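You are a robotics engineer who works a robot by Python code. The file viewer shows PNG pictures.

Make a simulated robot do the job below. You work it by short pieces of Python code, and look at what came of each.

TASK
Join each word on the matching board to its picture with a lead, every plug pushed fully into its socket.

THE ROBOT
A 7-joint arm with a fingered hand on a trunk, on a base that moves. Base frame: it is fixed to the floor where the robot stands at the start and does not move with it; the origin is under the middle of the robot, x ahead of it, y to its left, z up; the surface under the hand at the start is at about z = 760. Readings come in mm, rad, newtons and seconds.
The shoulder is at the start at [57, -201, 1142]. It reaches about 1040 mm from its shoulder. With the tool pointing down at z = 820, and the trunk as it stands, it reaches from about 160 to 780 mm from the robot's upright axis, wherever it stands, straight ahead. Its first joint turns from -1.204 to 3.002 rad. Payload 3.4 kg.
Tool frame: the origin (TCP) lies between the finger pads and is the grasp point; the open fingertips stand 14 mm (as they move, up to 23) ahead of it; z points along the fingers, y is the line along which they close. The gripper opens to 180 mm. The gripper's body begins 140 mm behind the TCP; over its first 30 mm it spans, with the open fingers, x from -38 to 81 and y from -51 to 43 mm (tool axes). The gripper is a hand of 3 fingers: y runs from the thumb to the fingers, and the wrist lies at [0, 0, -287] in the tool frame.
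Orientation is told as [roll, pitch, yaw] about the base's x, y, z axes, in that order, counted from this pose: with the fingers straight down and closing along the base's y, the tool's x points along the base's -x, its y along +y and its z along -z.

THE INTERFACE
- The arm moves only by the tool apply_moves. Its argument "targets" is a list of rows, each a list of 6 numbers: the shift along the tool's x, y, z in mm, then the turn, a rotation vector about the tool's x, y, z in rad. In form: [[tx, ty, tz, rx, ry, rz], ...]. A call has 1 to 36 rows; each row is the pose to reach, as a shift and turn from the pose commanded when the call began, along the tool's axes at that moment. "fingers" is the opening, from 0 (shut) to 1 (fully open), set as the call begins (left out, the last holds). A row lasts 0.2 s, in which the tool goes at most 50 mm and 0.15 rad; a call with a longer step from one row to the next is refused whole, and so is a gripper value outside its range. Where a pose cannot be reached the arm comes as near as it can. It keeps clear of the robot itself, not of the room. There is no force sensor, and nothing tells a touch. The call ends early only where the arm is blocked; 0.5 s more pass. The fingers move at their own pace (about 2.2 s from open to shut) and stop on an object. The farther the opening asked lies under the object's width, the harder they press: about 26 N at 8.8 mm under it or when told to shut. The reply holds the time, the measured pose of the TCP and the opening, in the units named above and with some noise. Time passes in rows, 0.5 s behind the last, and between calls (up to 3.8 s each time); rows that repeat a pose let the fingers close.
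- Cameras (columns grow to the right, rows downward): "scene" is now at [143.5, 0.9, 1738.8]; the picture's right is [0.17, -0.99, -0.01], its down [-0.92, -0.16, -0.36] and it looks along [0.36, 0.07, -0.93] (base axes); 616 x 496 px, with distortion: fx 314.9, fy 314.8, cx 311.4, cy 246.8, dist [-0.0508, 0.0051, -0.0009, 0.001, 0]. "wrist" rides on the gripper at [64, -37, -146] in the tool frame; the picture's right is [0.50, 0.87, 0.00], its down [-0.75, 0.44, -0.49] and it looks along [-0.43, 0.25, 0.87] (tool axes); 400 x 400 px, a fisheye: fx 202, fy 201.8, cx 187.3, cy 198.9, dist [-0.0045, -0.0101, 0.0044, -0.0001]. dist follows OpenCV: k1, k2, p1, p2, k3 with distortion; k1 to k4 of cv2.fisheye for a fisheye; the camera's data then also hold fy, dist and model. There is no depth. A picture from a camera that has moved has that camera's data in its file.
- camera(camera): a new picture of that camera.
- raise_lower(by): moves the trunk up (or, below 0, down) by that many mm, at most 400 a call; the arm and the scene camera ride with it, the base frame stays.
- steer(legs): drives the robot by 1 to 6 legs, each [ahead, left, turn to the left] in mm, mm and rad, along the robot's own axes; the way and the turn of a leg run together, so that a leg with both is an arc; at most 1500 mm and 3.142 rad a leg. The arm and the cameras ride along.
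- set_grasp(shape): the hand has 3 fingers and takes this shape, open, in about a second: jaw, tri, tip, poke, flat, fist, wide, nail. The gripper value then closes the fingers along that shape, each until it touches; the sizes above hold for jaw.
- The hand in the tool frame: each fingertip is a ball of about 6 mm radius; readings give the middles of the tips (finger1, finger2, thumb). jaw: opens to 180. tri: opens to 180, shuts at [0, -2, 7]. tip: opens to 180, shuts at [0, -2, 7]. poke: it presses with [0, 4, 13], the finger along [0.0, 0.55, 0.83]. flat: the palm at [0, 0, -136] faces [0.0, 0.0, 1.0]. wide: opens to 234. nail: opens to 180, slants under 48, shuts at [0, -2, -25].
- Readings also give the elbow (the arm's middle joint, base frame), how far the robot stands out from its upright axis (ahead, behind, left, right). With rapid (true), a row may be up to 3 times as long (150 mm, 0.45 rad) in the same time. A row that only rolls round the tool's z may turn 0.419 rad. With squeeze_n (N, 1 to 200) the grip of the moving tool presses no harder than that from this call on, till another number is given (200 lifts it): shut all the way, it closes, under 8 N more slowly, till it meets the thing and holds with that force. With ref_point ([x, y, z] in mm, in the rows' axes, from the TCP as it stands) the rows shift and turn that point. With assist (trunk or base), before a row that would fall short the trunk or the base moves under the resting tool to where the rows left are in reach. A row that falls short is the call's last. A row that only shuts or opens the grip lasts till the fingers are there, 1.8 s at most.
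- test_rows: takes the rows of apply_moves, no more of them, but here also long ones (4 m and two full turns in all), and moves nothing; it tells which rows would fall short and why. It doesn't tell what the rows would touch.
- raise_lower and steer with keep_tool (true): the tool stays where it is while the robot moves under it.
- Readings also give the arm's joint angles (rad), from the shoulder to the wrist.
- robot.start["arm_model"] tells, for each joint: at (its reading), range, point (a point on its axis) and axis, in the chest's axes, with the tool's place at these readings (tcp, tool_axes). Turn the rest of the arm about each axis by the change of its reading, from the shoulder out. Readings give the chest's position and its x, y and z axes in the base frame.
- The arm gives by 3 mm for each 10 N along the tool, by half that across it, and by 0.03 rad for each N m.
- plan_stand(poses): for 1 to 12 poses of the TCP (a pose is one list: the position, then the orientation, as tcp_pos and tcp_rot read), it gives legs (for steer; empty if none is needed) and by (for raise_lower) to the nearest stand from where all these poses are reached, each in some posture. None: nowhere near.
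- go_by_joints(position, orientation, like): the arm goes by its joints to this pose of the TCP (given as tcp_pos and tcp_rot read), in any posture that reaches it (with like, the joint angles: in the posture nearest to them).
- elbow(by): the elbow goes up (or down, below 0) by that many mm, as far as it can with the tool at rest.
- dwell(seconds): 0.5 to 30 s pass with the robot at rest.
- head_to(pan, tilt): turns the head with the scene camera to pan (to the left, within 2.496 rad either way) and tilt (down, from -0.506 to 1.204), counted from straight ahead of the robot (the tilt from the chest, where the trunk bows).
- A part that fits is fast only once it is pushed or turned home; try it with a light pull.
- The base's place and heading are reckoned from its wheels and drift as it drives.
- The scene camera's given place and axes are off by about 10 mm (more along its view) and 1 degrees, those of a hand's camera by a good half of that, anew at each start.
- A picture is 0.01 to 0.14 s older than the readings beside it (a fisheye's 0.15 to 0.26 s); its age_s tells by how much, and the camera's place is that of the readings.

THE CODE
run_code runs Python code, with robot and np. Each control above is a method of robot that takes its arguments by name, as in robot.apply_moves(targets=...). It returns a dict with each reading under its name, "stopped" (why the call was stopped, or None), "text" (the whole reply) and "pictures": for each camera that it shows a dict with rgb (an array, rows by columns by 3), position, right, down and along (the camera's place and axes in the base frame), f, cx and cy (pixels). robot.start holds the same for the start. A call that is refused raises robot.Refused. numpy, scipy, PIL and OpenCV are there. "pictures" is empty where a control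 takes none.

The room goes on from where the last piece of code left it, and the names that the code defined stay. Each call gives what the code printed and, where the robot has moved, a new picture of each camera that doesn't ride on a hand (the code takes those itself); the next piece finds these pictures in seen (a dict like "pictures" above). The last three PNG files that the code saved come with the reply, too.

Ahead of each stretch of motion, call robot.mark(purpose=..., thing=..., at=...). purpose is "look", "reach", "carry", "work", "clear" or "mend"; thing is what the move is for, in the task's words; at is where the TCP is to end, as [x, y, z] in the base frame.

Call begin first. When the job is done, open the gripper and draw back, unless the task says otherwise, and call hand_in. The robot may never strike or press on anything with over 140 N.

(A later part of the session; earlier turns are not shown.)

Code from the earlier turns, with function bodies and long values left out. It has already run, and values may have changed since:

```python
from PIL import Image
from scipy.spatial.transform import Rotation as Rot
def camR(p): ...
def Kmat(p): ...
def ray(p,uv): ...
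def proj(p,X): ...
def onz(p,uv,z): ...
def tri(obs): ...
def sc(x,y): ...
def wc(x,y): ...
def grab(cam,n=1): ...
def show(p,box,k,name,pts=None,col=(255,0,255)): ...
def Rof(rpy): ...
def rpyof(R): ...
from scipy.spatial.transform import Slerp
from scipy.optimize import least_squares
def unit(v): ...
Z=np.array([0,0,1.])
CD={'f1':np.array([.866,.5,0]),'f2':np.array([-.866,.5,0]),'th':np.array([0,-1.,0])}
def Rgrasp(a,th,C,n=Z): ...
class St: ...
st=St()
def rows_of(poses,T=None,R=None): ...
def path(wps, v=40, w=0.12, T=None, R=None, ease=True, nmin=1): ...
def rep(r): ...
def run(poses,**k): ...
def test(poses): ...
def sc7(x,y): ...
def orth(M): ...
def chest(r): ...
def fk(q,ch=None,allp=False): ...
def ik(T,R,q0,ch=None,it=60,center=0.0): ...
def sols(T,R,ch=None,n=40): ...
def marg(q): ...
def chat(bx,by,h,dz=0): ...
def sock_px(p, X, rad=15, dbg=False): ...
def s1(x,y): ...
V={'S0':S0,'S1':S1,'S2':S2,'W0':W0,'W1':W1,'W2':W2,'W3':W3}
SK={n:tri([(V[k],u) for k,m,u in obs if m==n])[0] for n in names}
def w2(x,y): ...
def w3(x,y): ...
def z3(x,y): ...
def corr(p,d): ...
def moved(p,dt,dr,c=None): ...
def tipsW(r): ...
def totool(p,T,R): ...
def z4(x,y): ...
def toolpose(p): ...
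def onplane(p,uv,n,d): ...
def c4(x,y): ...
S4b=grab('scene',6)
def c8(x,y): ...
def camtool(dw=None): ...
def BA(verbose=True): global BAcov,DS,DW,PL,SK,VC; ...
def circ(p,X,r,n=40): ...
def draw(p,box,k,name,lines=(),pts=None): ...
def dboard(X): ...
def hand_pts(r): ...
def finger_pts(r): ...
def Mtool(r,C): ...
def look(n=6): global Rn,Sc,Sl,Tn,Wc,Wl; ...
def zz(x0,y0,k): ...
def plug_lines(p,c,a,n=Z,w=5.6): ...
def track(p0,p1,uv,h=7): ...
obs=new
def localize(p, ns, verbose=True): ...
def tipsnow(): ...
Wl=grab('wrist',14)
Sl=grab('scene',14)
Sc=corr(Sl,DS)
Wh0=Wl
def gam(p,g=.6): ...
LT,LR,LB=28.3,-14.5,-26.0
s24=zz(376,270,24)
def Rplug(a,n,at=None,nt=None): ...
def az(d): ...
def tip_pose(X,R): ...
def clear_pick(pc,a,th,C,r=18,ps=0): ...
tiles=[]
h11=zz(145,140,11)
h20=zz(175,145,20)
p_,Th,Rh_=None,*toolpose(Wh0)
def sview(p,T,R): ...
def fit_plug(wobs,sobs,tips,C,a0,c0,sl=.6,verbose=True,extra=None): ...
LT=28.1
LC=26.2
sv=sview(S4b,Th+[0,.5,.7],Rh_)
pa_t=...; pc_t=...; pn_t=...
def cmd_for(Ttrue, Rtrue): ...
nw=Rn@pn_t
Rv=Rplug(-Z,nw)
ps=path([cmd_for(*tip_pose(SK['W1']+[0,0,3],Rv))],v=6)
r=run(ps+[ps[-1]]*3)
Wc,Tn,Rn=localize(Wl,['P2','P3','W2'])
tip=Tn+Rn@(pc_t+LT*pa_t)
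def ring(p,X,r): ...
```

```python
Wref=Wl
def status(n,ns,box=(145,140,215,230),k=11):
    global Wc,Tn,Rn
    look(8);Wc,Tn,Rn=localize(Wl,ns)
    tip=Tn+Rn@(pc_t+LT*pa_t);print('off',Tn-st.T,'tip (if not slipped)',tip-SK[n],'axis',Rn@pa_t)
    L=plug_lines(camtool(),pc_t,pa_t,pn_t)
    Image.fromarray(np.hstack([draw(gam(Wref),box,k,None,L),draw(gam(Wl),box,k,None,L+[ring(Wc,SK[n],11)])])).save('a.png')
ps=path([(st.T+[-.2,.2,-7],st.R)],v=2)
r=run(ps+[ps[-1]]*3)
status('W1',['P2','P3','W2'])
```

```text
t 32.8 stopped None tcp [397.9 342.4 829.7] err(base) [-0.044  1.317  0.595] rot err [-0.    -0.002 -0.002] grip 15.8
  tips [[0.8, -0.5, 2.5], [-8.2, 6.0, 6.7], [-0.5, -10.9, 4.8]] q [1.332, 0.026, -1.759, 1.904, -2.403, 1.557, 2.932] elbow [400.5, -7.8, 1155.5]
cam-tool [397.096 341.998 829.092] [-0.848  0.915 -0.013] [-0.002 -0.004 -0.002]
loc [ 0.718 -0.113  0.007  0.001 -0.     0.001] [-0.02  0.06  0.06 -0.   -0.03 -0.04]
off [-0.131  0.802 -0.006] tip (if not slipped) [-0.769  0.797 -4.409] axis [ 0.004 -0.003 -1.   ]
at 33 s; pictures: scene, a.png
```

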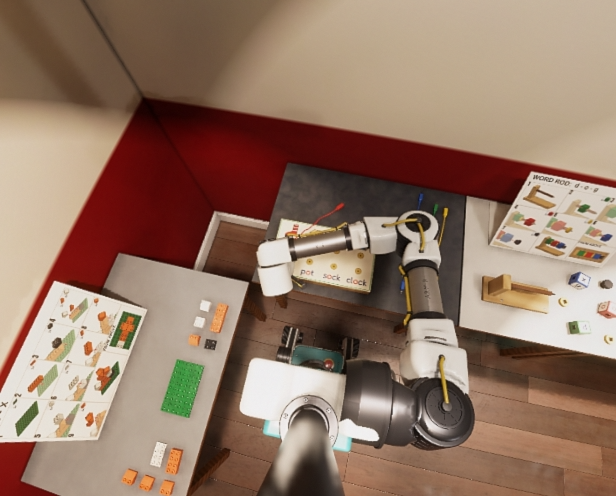

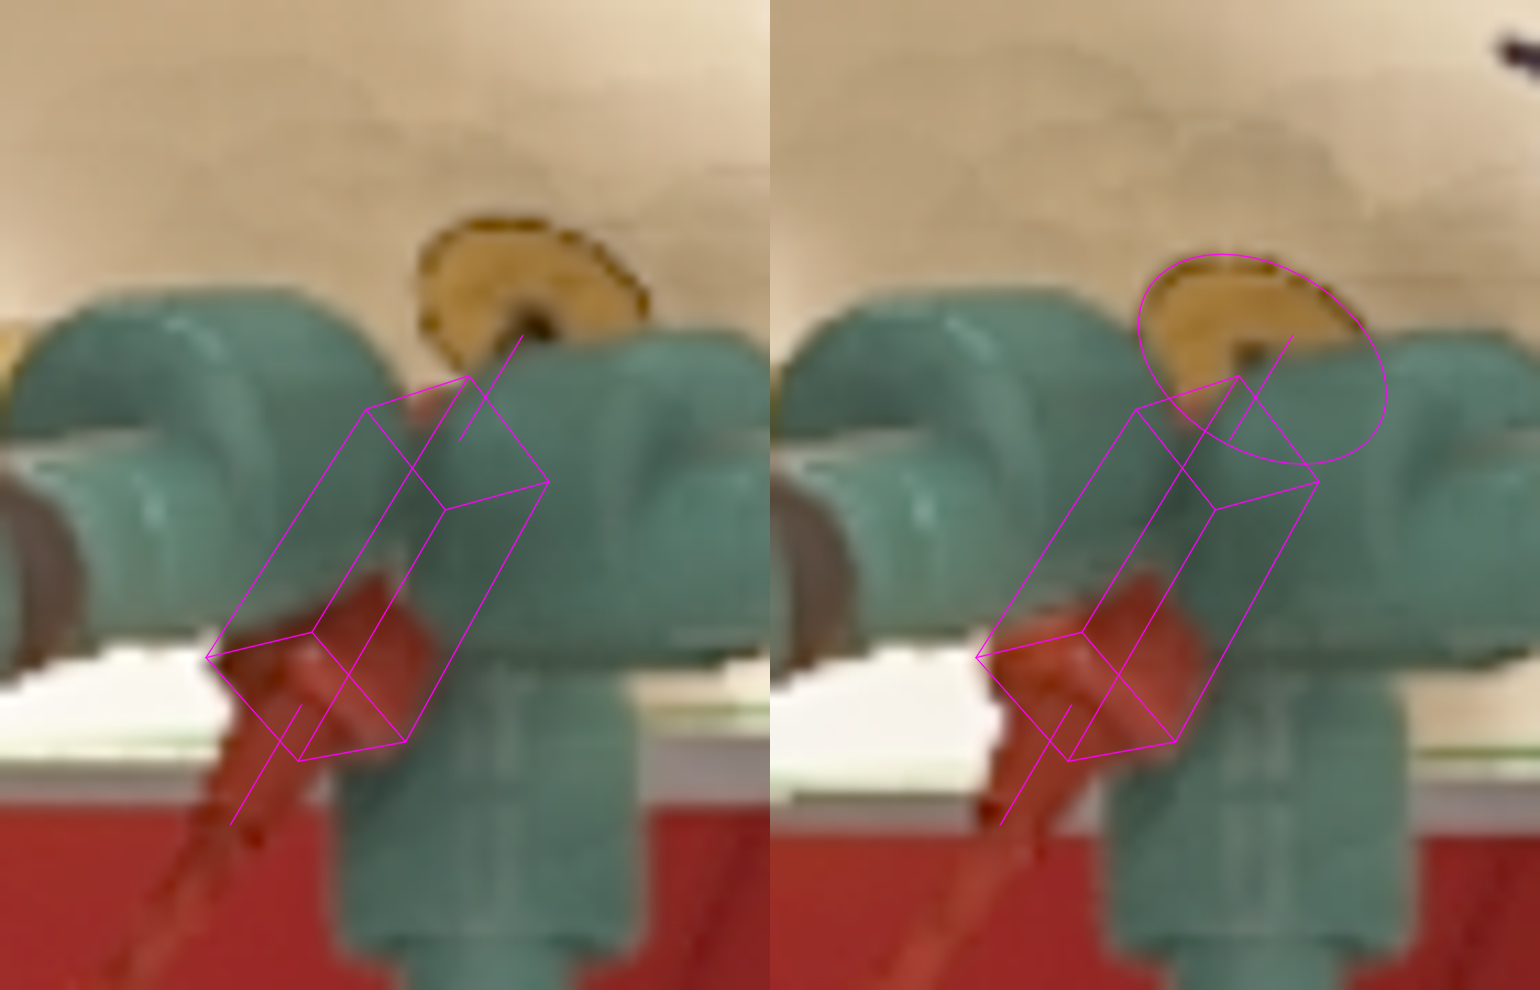

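```python
ps=path([(st.T+[.5,-.5,-10.5],st.R)],v=2.2)
r=run(ps+[ps[-1]]*3)
status('W1',['P2','P3','W2'])
```

```text
t 35.2 stopped None tcp [398.9 342.9 822.3] err(base) [0.456 2.317 3.695] rot err [ 0.002 -0.     0.   ] grip 16.5
  tips [[0.5, 0.1, 2.9], [-9.0, 4.4, 5.3], [-0.5, -10.9, 4.8]] q [1.318, 0.028, -1.766, 1.894, -2.417, 1.543, 2.929] elbow [398.6, -6.7, 1150.1]
cam-tool [396.833 341.954 821.958] [-1.611  1.371  3.353] [ 0.003 -0.002  0.001]
loc [ 0.501 -0.289 -0.057  0.001  0.    -0.   ] [-0.03  0.06  0.08 -0.03 -0.03 -0.02]
off [-1.111  1.081  3.296] tip (if not slipped) [ -1.316   0.752 -11.625] axis [ 0.002  0.002 -1.   ]
at 35 s; pictures: scene, a.png
```

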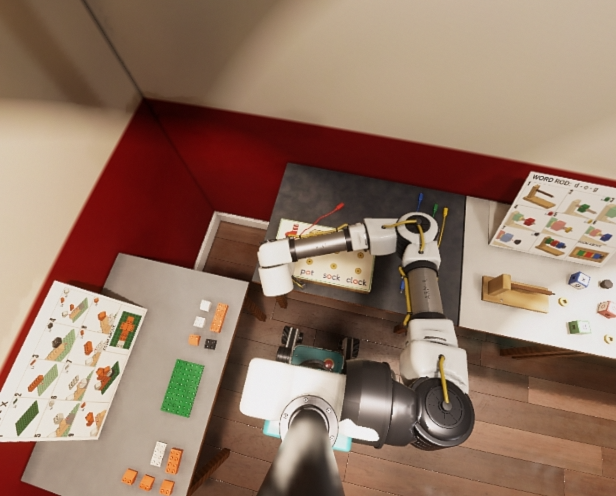

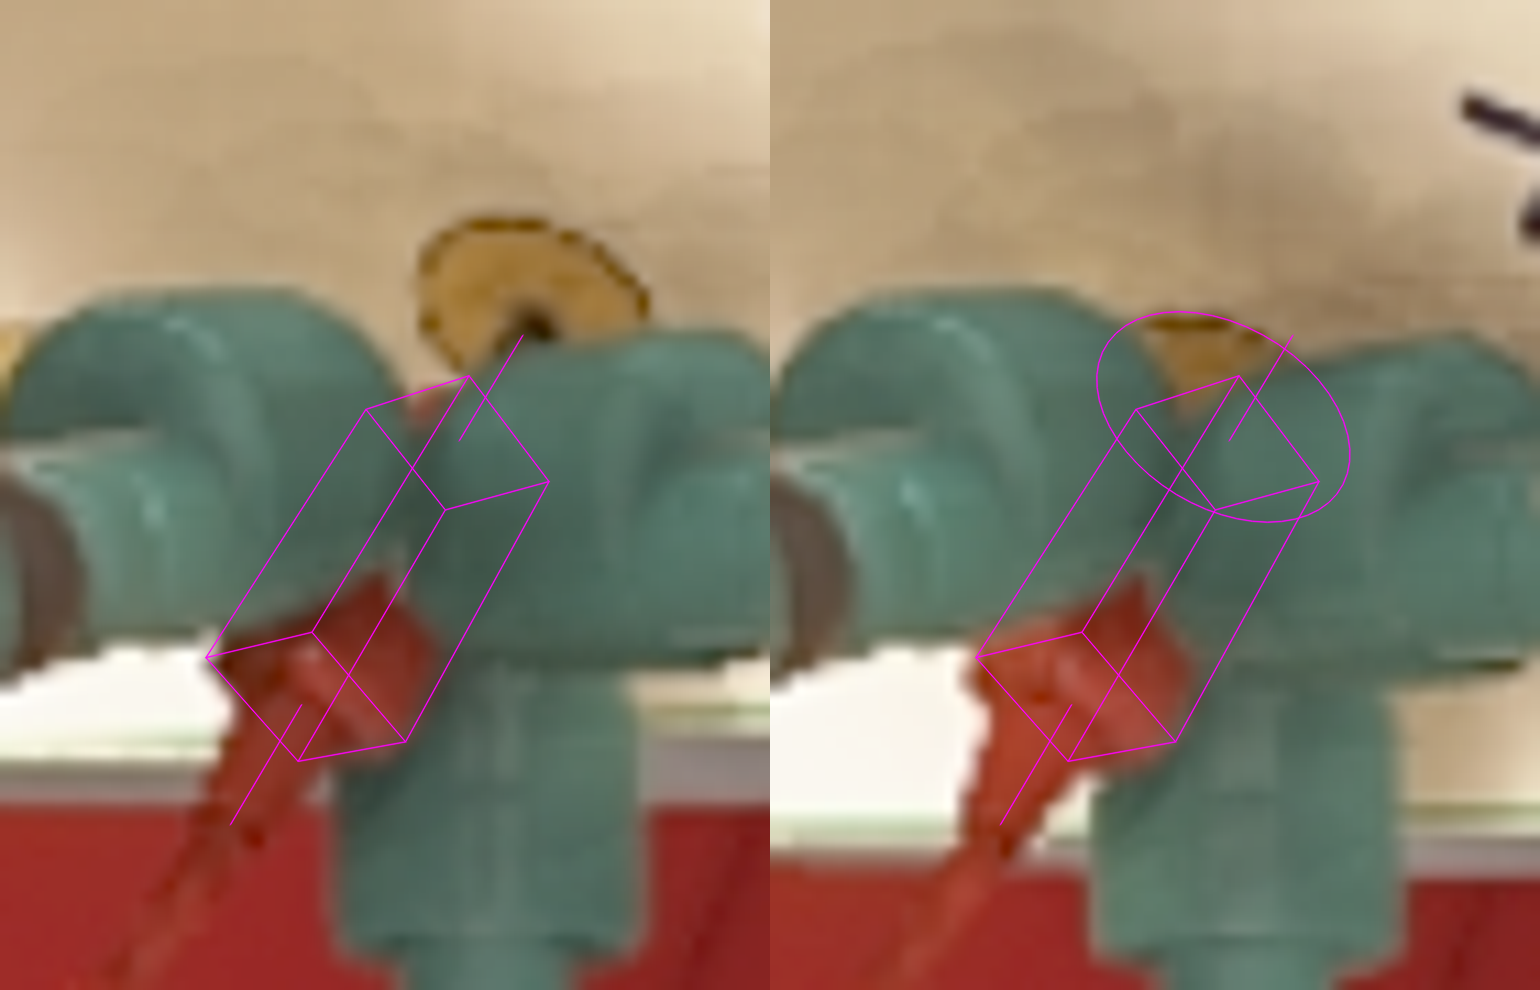

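```python
def height_on(p,uv,n):
    d=ray(p,uv);o=p['position'];S=SK[n];t=((S-o)[:2]@d[:2])/(d[:2]@d[:2]);X=o+t*d
    return round(X[2]-S[2],2),round(float(np.cross(d[:2]/np.linalg.norm(d[:2]),(S-X)[:2])),2)
def seated_lines(p,n,nw,gap=0): return plug_lines(p,SK[n]+[0,0,14.5+gap],-Z,nw)
box=(150,185,195,230)
Image.fromarray(np.hstack([draw(gam(Wl),box,16,None),draw(gam(Wl),box,16,None,seated_lines(Wc,'W1',Rn@pn_t))])).save('a.png')
print(height_on(Wc,h11(215,848),'W1'))
```

```text
(np.float64(44.26), -1.34)
at 35 s; pictures: a.png
```

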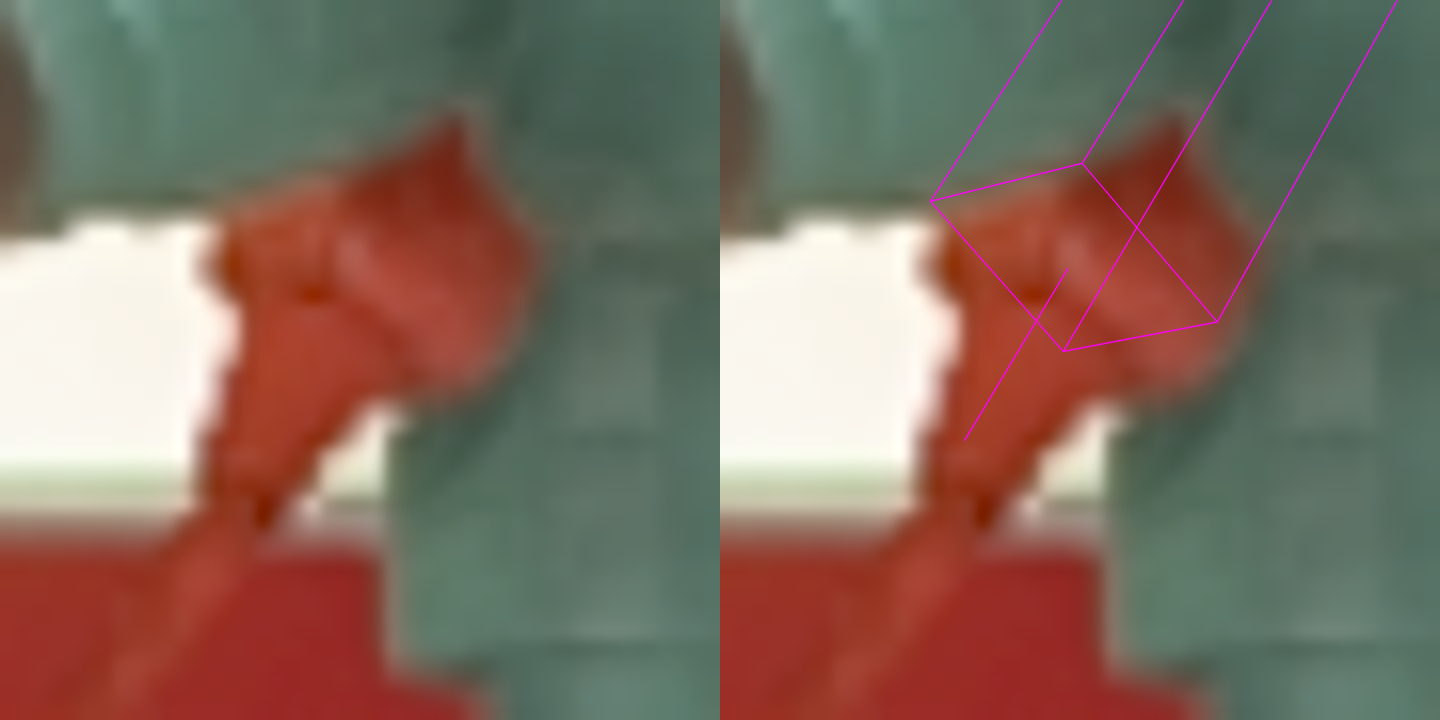

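```python
ps=path([(st.T+[.9,-1.2,-4],st.R)],v=1.5)
r=run(ps+[ps[-1]]*3)
def status(n,ns,box=(150,150,210,230),k=12):
    global Wc,Tn,Rn
    look(8);Wc,Tn,Rn=localize(Wl,ns)
    tip=Tn+Rn@(pc_t+LT*pa_t);print('off',Tn-st.T,'tip (if not slipped)',tip-SK[n],'axis',Rn@pa_t)
    Image.fromarray(np.hstack([draw(gam(Wl),box,k,None),draw(gam(Wl),box,k,None,seated_lines(Wc,n,Rn@pn_t)+[ring(Wc,SK[n],11)])])).save('a.png')
status('W1',['P2','P3','W2'])
```

```text
t 37.2 stopped None tcp [397.4 341.2 819.2] err(base) [-1.944  1.817  4.595] rot err [ 0.005 -0.     0.001] grip 16.2
  tips [[0.5, 0.1, 2.9], [-8.2, 5.3, 4.7], [-0.5, -10.9, 4.8]] q [1.314, 0.033, -1.77, 1.894, -2.423, 1.536, 2.927] elbow [395.0, -12.2, 1149.1]
cam-tool [397.428 341.079 819.297] [-1.917  1.696  4.692] [ 0.006 -0.001  0.002]
loc [ 0.469  0.02  -0.64   0.001  0.     0.   ] [ 0.01  0.02  0.05  0.01 -0.04 -0.02]
off [-1.448  1.716  4.052] tip (if not slipped) [ -0.803   0.303 -14.883] axis [ 0.001  0.005 -1.   ]
at 37 s; pictures: scene, a.png
```

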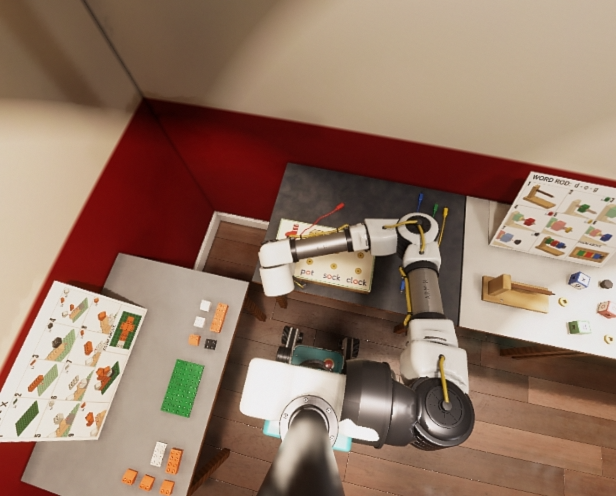

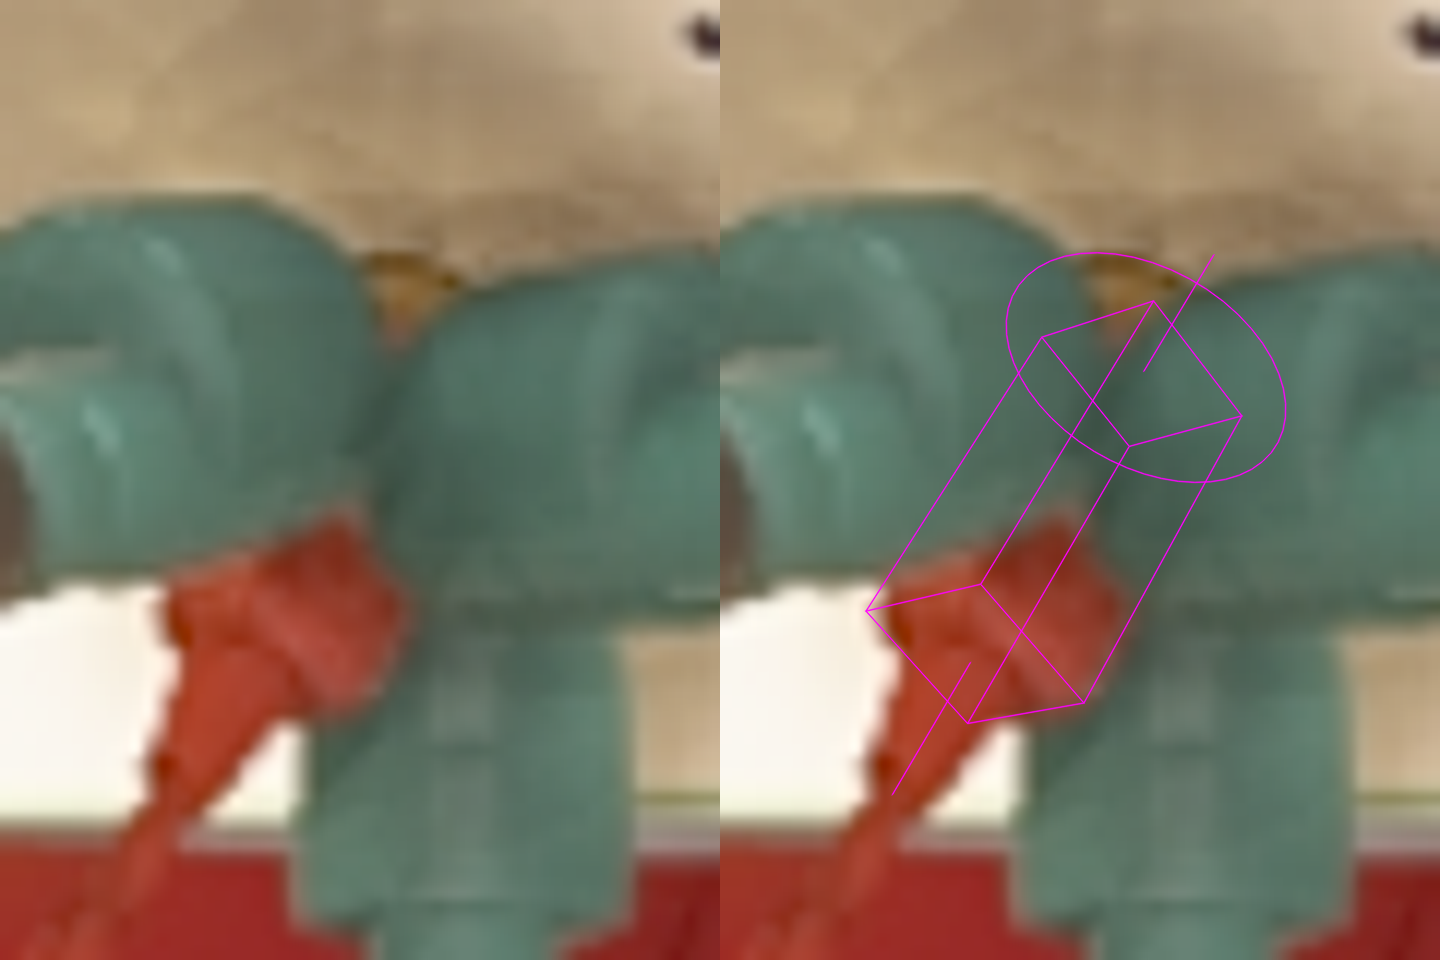

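```python
def redpx(p,box,col='r'):
    x0,y0,x1,y1=box;im=p['rgb'][y0:y1,x0:x1].astype(float);return im
h12=zz(150,150,12)
print(height_on(Wc,h12(178,790),'W1'));Wa,Wca=Wl,Wc
ps=path([(st.T+[0,0,-2.5],st.R)],v=1.3)
r=run(ps+[ps[-1]]*3)
status('W1',['P2','P3','W2'])
u=track(Wa,Wl,h12(178,790)+[1,-3],h=7)-[1,-3];print(u-h12(178,790),height_on(Wc,u,'W1'))
```

```text
(np.float64(39.99), -0.2)
t 38.8 stopped None tcp [398.1 341.4 819.5] err(base) [-1.244  2.017  7.395] rot err [ 0.006 -0.002  0.001] grip 16.4
  tips [[0.5, 0.1, 2.9], [-9.3, 4.6, 5.0], [-0.5, -10.9, 4.8]] q [1.312, 0.035, -1.772, 1.894, -2.426, 1.534, 2.927] elbow [396.1, -12.6, 1146.4]
cam-tool [397.643 340.433 818.291] [-1.701  1.05   6.186] [ 0.005 -0.002  0.001]
loc [ 0.345  0.693 -0.633  0.001  0.     0.001] [-0.01  0.06  0.07  0.01 -0.02 -0.04]
off [-1.356  1.742  5.553] tip (if not slipped) [ -0.68    0.305 -15.871] axis [ 0.002  0.004 -1.   ]
[-0.25  0.25] (np.float64(39.35), -0.11)
at 39 s; pictures: scene, a.png
```

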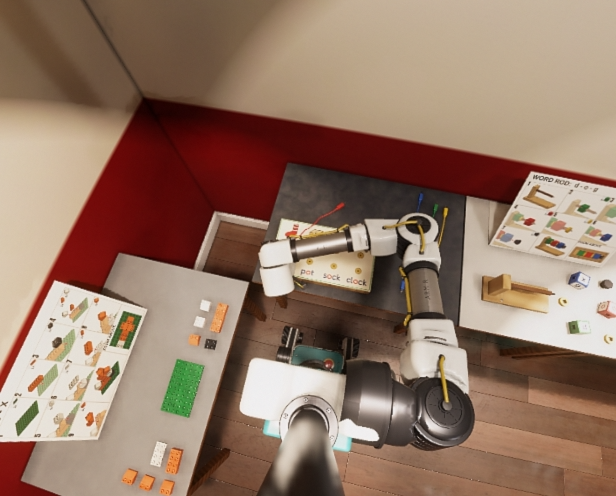

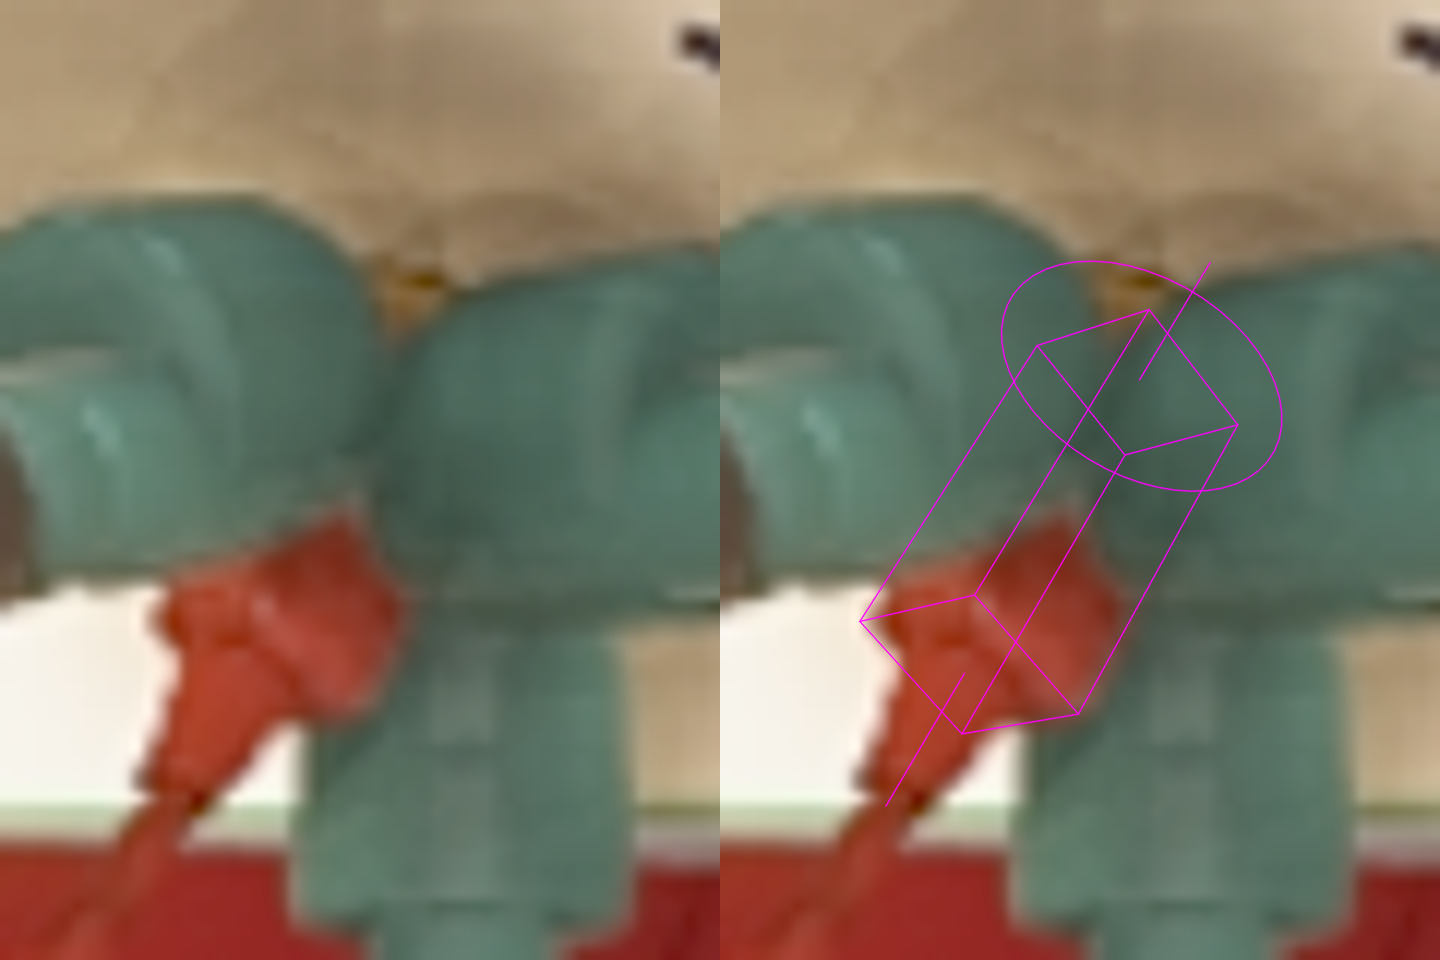

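```python
Wa=Wl;u0=u
ps=path([(st.T+[0,0,-2.0],st.R)],v=1.0)
r=run(ps+[ps[-1]]*3)
status('W1',['P2','P3','W2'])
u=track(Wa,Wl,u0+[2,-5],h=8)-[2,-5];print(u-u0,height_on(Wc,u,'W1'))
```

```text
t 40.4 stopped None tcp [398.2 341.8 819.5] err(base) [-1.144  2.417  9.395] rot err [ 0.007 -0.004  0.002] grip 16.6
  tips [[0.5, 0.1, 2.9], [-9.3, 4.6, 5.0], [-0.5, -10.9, 4.8]] q [1.311, 0.033, -1.773, 1.89, -2.429, 1.534, 2.927] elbow [396.0, -9.7, 1146.4]
cam-tool [397.146 342.124 816.518] [-2.198  2.741  6.412] [ 0.006 -0.004  0.003]
loc [ 0.662 -0.769  0.647  0.001 -0.    -0.   ] [-0.03  0.07  0.06 -0.04 -0.04 -0.02]
off [-1.536  1.972  7.059] tip (if not slipped) [ -0.781   0.575 -16.333] axis [ 0.004  0.005 -1.   ]
[-0.5   0.75] (np.float64(39.63), -0.39)
at 40 s; pictures: scene, a.png
```

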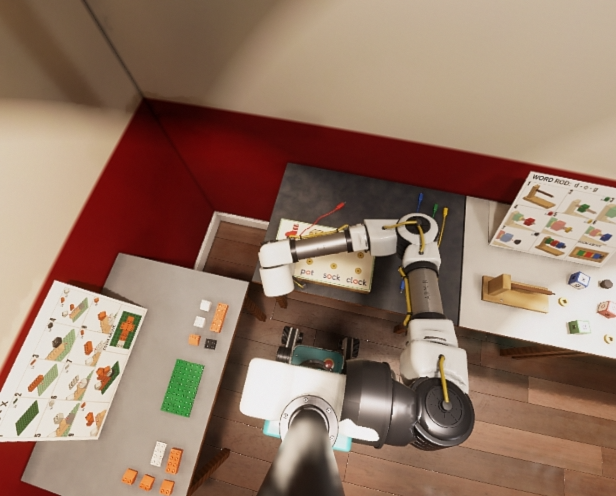

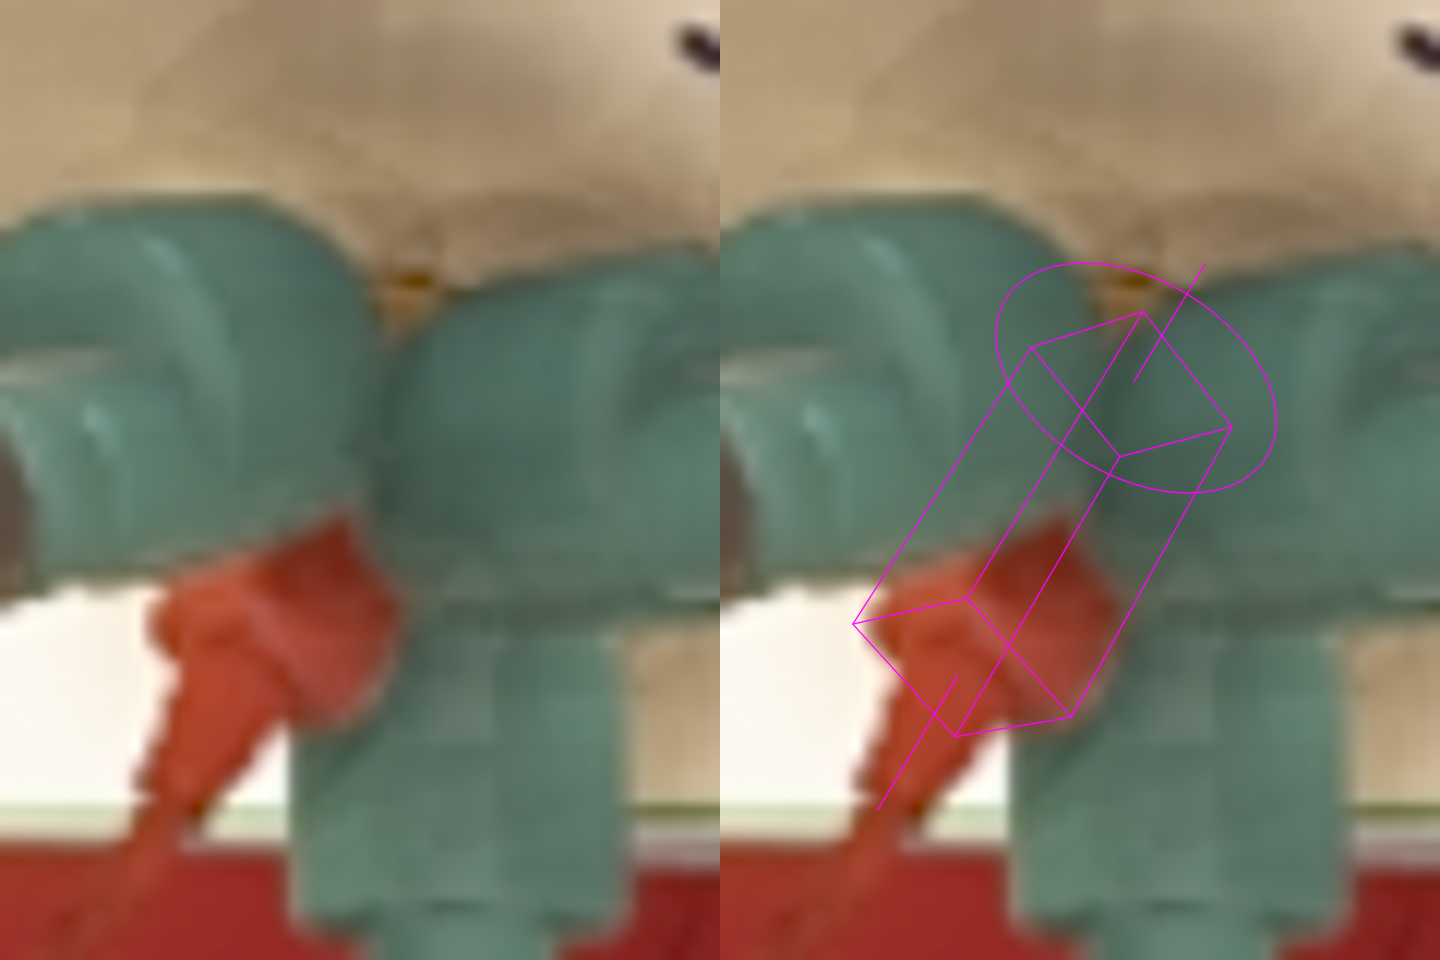

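```python
r=run(path([(st.T+[-1.2,1.6,7.5],st.R)],v=4))
robot.mark(purpose='clear',thing='red lead, first plug',at=(st.T-st.R[:,2]*70+[0,0,30]).tolist())
ps=[(st.T,st.R)]*2+path([(st.T-st.R[:,2]*25,st.R),(st.T-st.R[:,2]*70+[0,0,30],st.R)],v=20)
r=run(ps+[ps[-1]]*3,fingers=36/180)
look(8);Wc,Tn,Rn=localize(Wl,['P2','P3','W2','W3'])
u=proj(Wc,SK['W1']+[0,0,18]);box=(u[0]-25,u[1]-30,u[0]+25,u[1]+30)
Image.fromarray(np.hstack([draw(gam(Wl),box,14,None),draw(gam(Wl),box,14,None,seated_lines(Wc,'W1',nw))])).save('a.png')
show(Wl,(0,0,400,400),3,'b.png');show(Sl,(250,150,430,310),6,'c.png')
```

```text
t 41.4 stopped None tcp [397.2 341.8 819.2] err(base) [-0.944  0.817  1.595] rot err [ 0.003 -0.002 -0.001] grip 16.3
  tips [[0.5, 0.1, 2.9], [-8.2, 5.1, 5.4], [-0.5, -10.9, 4.8]] q [1.312, 0.033, -1.768, 1.892, -2.423, 1.539, 2.923] elbow [399.4, -11.4, 1148.6]
t 44.5 stopped None tcp [365.6 334.7 910.4] err(base) [1.138 1.196 1.888] rot err [ 0.001  0.004 -0.001] grip 37.9
  tips [[21.3, 11.7, 7.0], [-20.9, 12.2, 6.9], [0.1, -24.1, 7.5]] q [1.408, 0.016, -1.63, 2.047, -2.272, 1.717, 2.974] elbow [403.8, -4.8, 1189.1]
cam-tool [363.896 333.798 911.143] [-0.566  0.294  2.631] [0.001 0.001 0.   ]
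loc [ 0.852 -0.388 -1.948  0.     0.001  0.001] [ 0.02 -0.03  0.09 -0.06 -0.02 -0.06 -0.07  0.15]
at 45 s; pictures: scene, a.png, b.png, c.png
```

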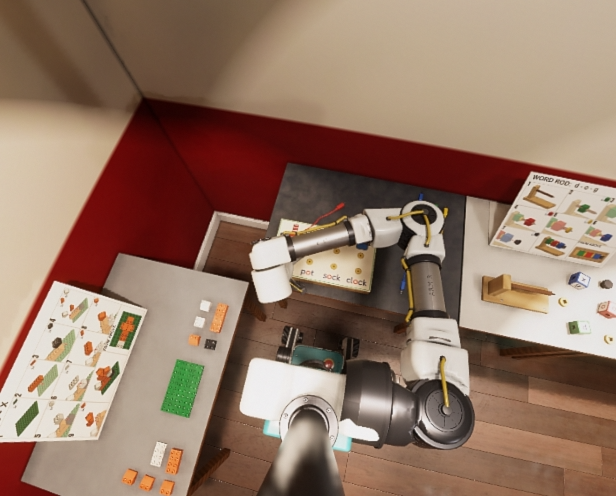

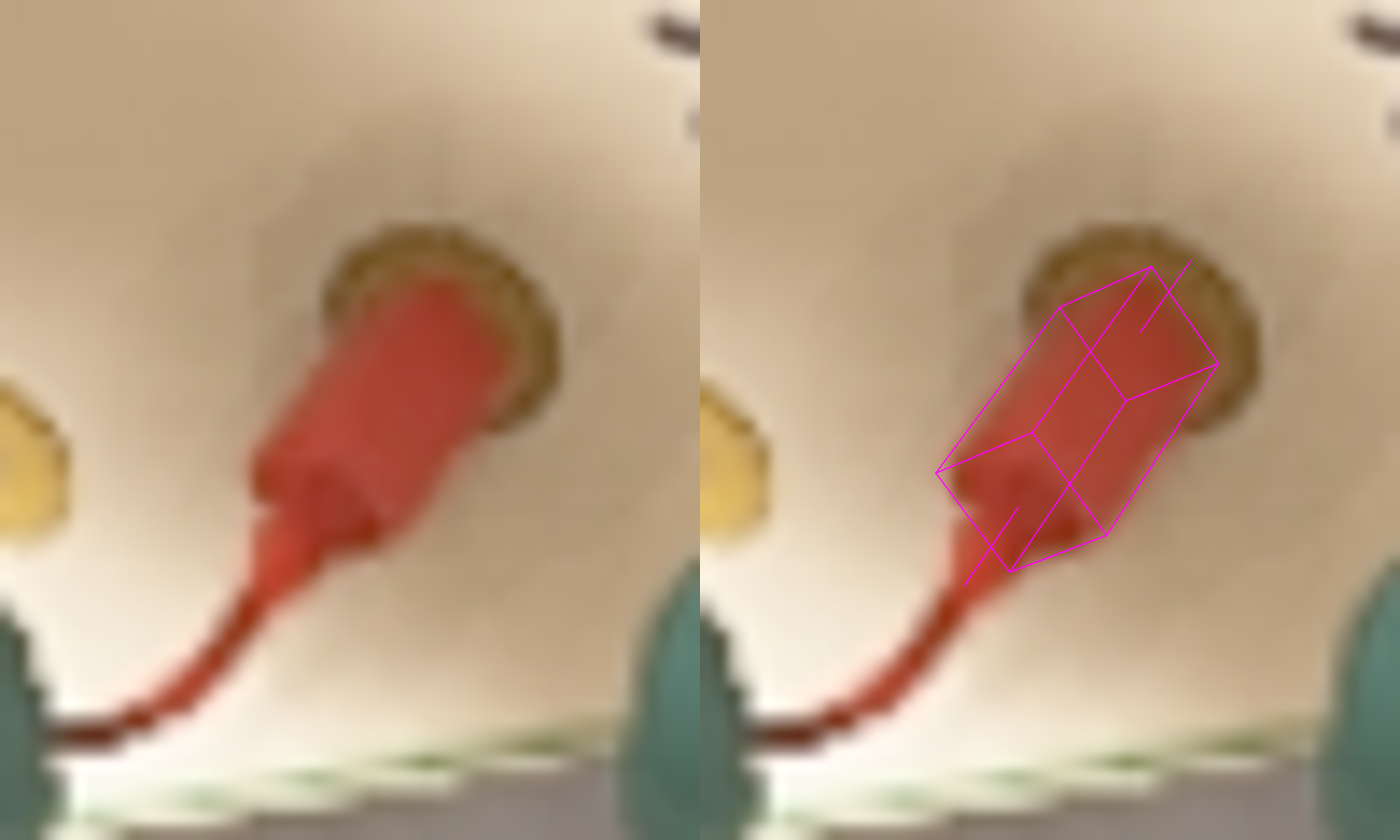

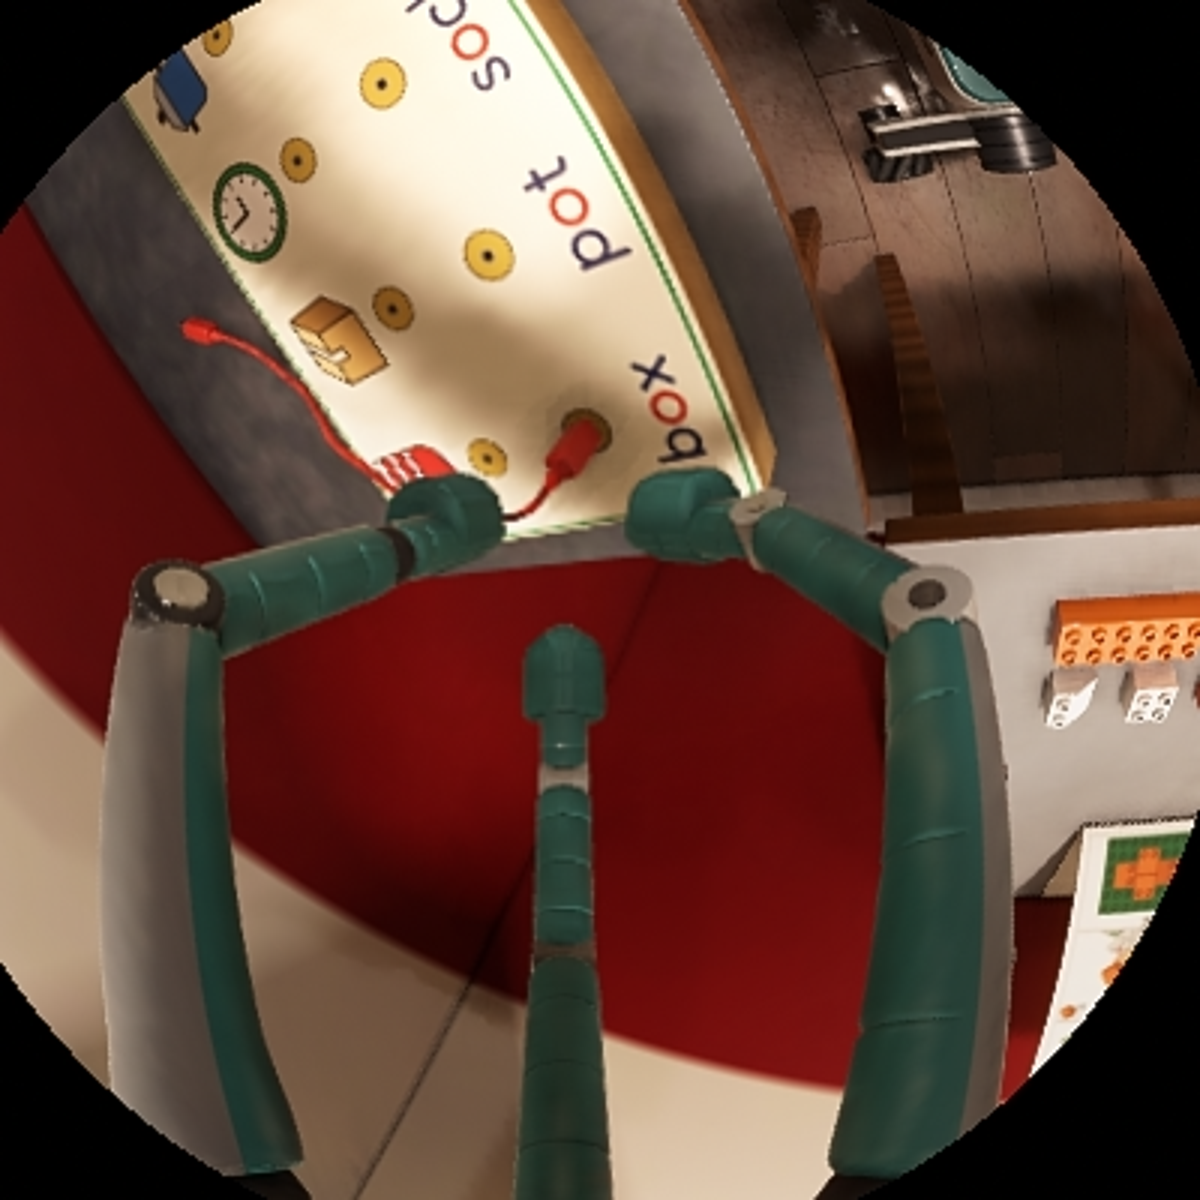

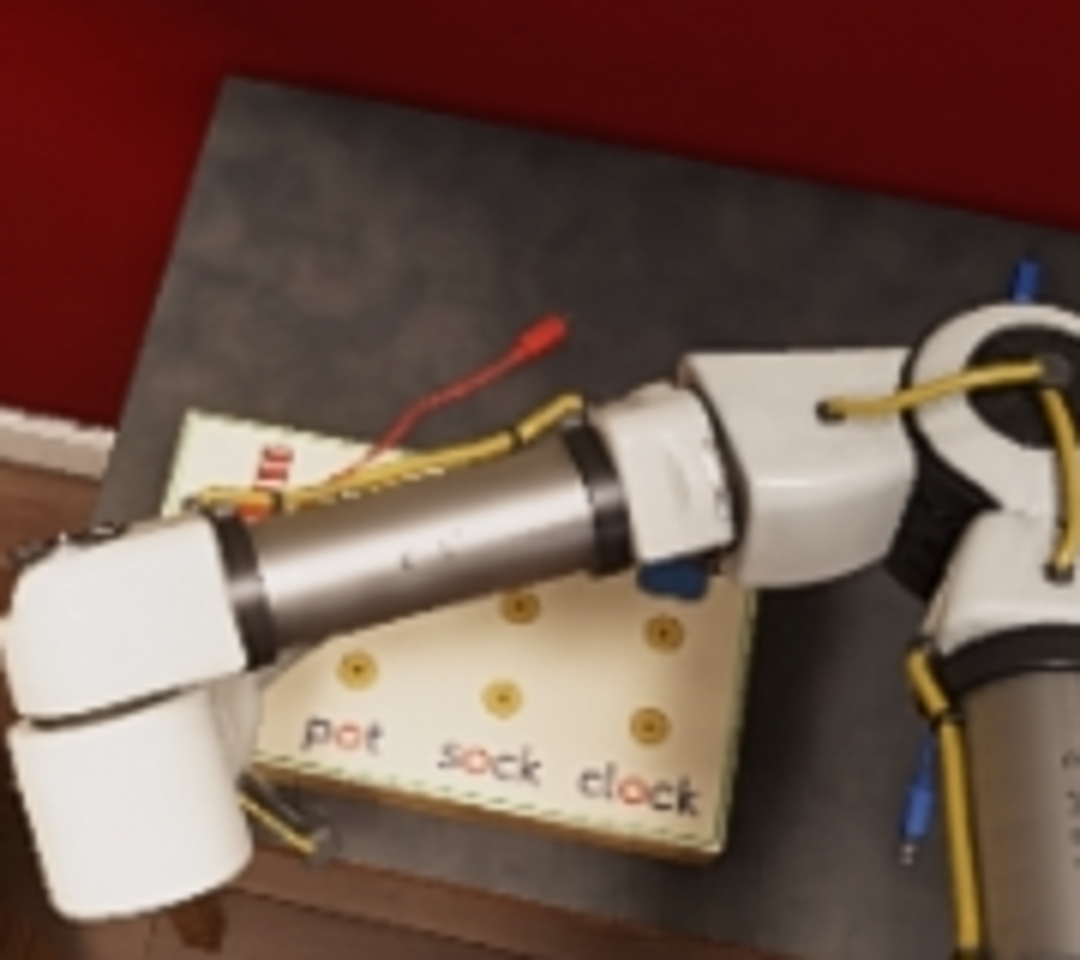

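```python
zp=PL['rn'][2];zt=zp-6;zb=SK['P1'][2]
s6=zz(250,150,6)
print(tri([(Sc,s6(543,337)),(Wc,w3(199,330))]))
X=onz(Sc,[s6(562,322),s6(543,337),s6(512,359),s6(470,383)],zp);print(X)
X2=onz(Wc,[w3(182,325),w3(199,330),w3(222,338)],zp);print(X2)
pc=X[1].copy();a=unit(X[0]-X[2]);print(a,np.degrees(np.arctan2(a[1],a[0])))
print([clear_pick(pc,a,th,'th') for th in(42,47,52,56)])
```

```text
(array([659.285, 182.354, 770.674]), [np.float64(0.05231597421375144), np.float64(0.05231597421371695)])
[[673.759 171.964 767.714]
 [660.907 182.431 767.714]
 [641.868 199.634 767.714]
 [620.416 223.343 767.714]]
[[679.701 167.524 767.714]
 [664.148 181.398 767.714]
 [645.403 199.374 767.714]]
[ 0.755 -0.655  0.   ] -40.945330347020395
[9.1, 14.0, 19.8, 24.8]
at 45 s; pictures: none, as the robot has not moved
```

```python
def grasp_pose(pc,a,th,C,h=5.0,back=8.0,r=17.1):
    R=Rgrasp(a,th,C);a=unit(a)
    M=np.array(pc,float)-back*a
    T=M-R@Mtool(13.9,C);T[2]=zt+h-(R@Mtool(r,C))[2]
    return T,R
C='th';Tg,Rg=grasp_pose(pc,a,47,C)
Rmid=Slerp([0,1],Rot.from_matrix([st.R,Rg]))([.4,.85]).as_matrix()
ps=path([([460,295,945],Rmid[0]),([600,225,890],Rmid[1]),(Tg+[0,0,30]-8*a,Rg)],v=40)
t=test(ps+[(Tg,Rg)])
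robot.mark(purpose='reach',thing='red lead, second plug',at=Tg.tolist())
r=run(ps+[ps[-1]]*4,fingers=22/180)
look(8)
draw(gam(Wl),(130,130,270,250),8,'a.png',plug_lines(Wc,pc,a));show(Wl,(0,0,400,400),2,'b.png');show(Sl,(250,150,430,310),6,'c.png')
```

```text
every row is in reach
fingertips at the last pose, as now bent (base frame): [[638.0, 174.0, 765.0], [666.0, 206.0, 765.0], [672.0, 173.0, 789.0]]
t 47.6 stopped None tcp [648.8 196.9 807.5] err(base) [-0.152  4.096 -0.311] rot err [0.002 0.002 0.001] grip 22.8
  tips [[14.5, 8.1, 6.9], [-15.5, 8.4, 6.7], [0.4, -17.4, 6.5]] q [1.417, -0.052, -1.888, 1.126, -2.304, 1.539, 2.066] elbow [401.5, 22.3, 1183.3]
cam-tool [648.961 197.184 806.376] [ 0.009  4.38  -1.435] [ 0.  0. -0.]
at 48 s; pictures: scene, a.png, b.png, c.png
```

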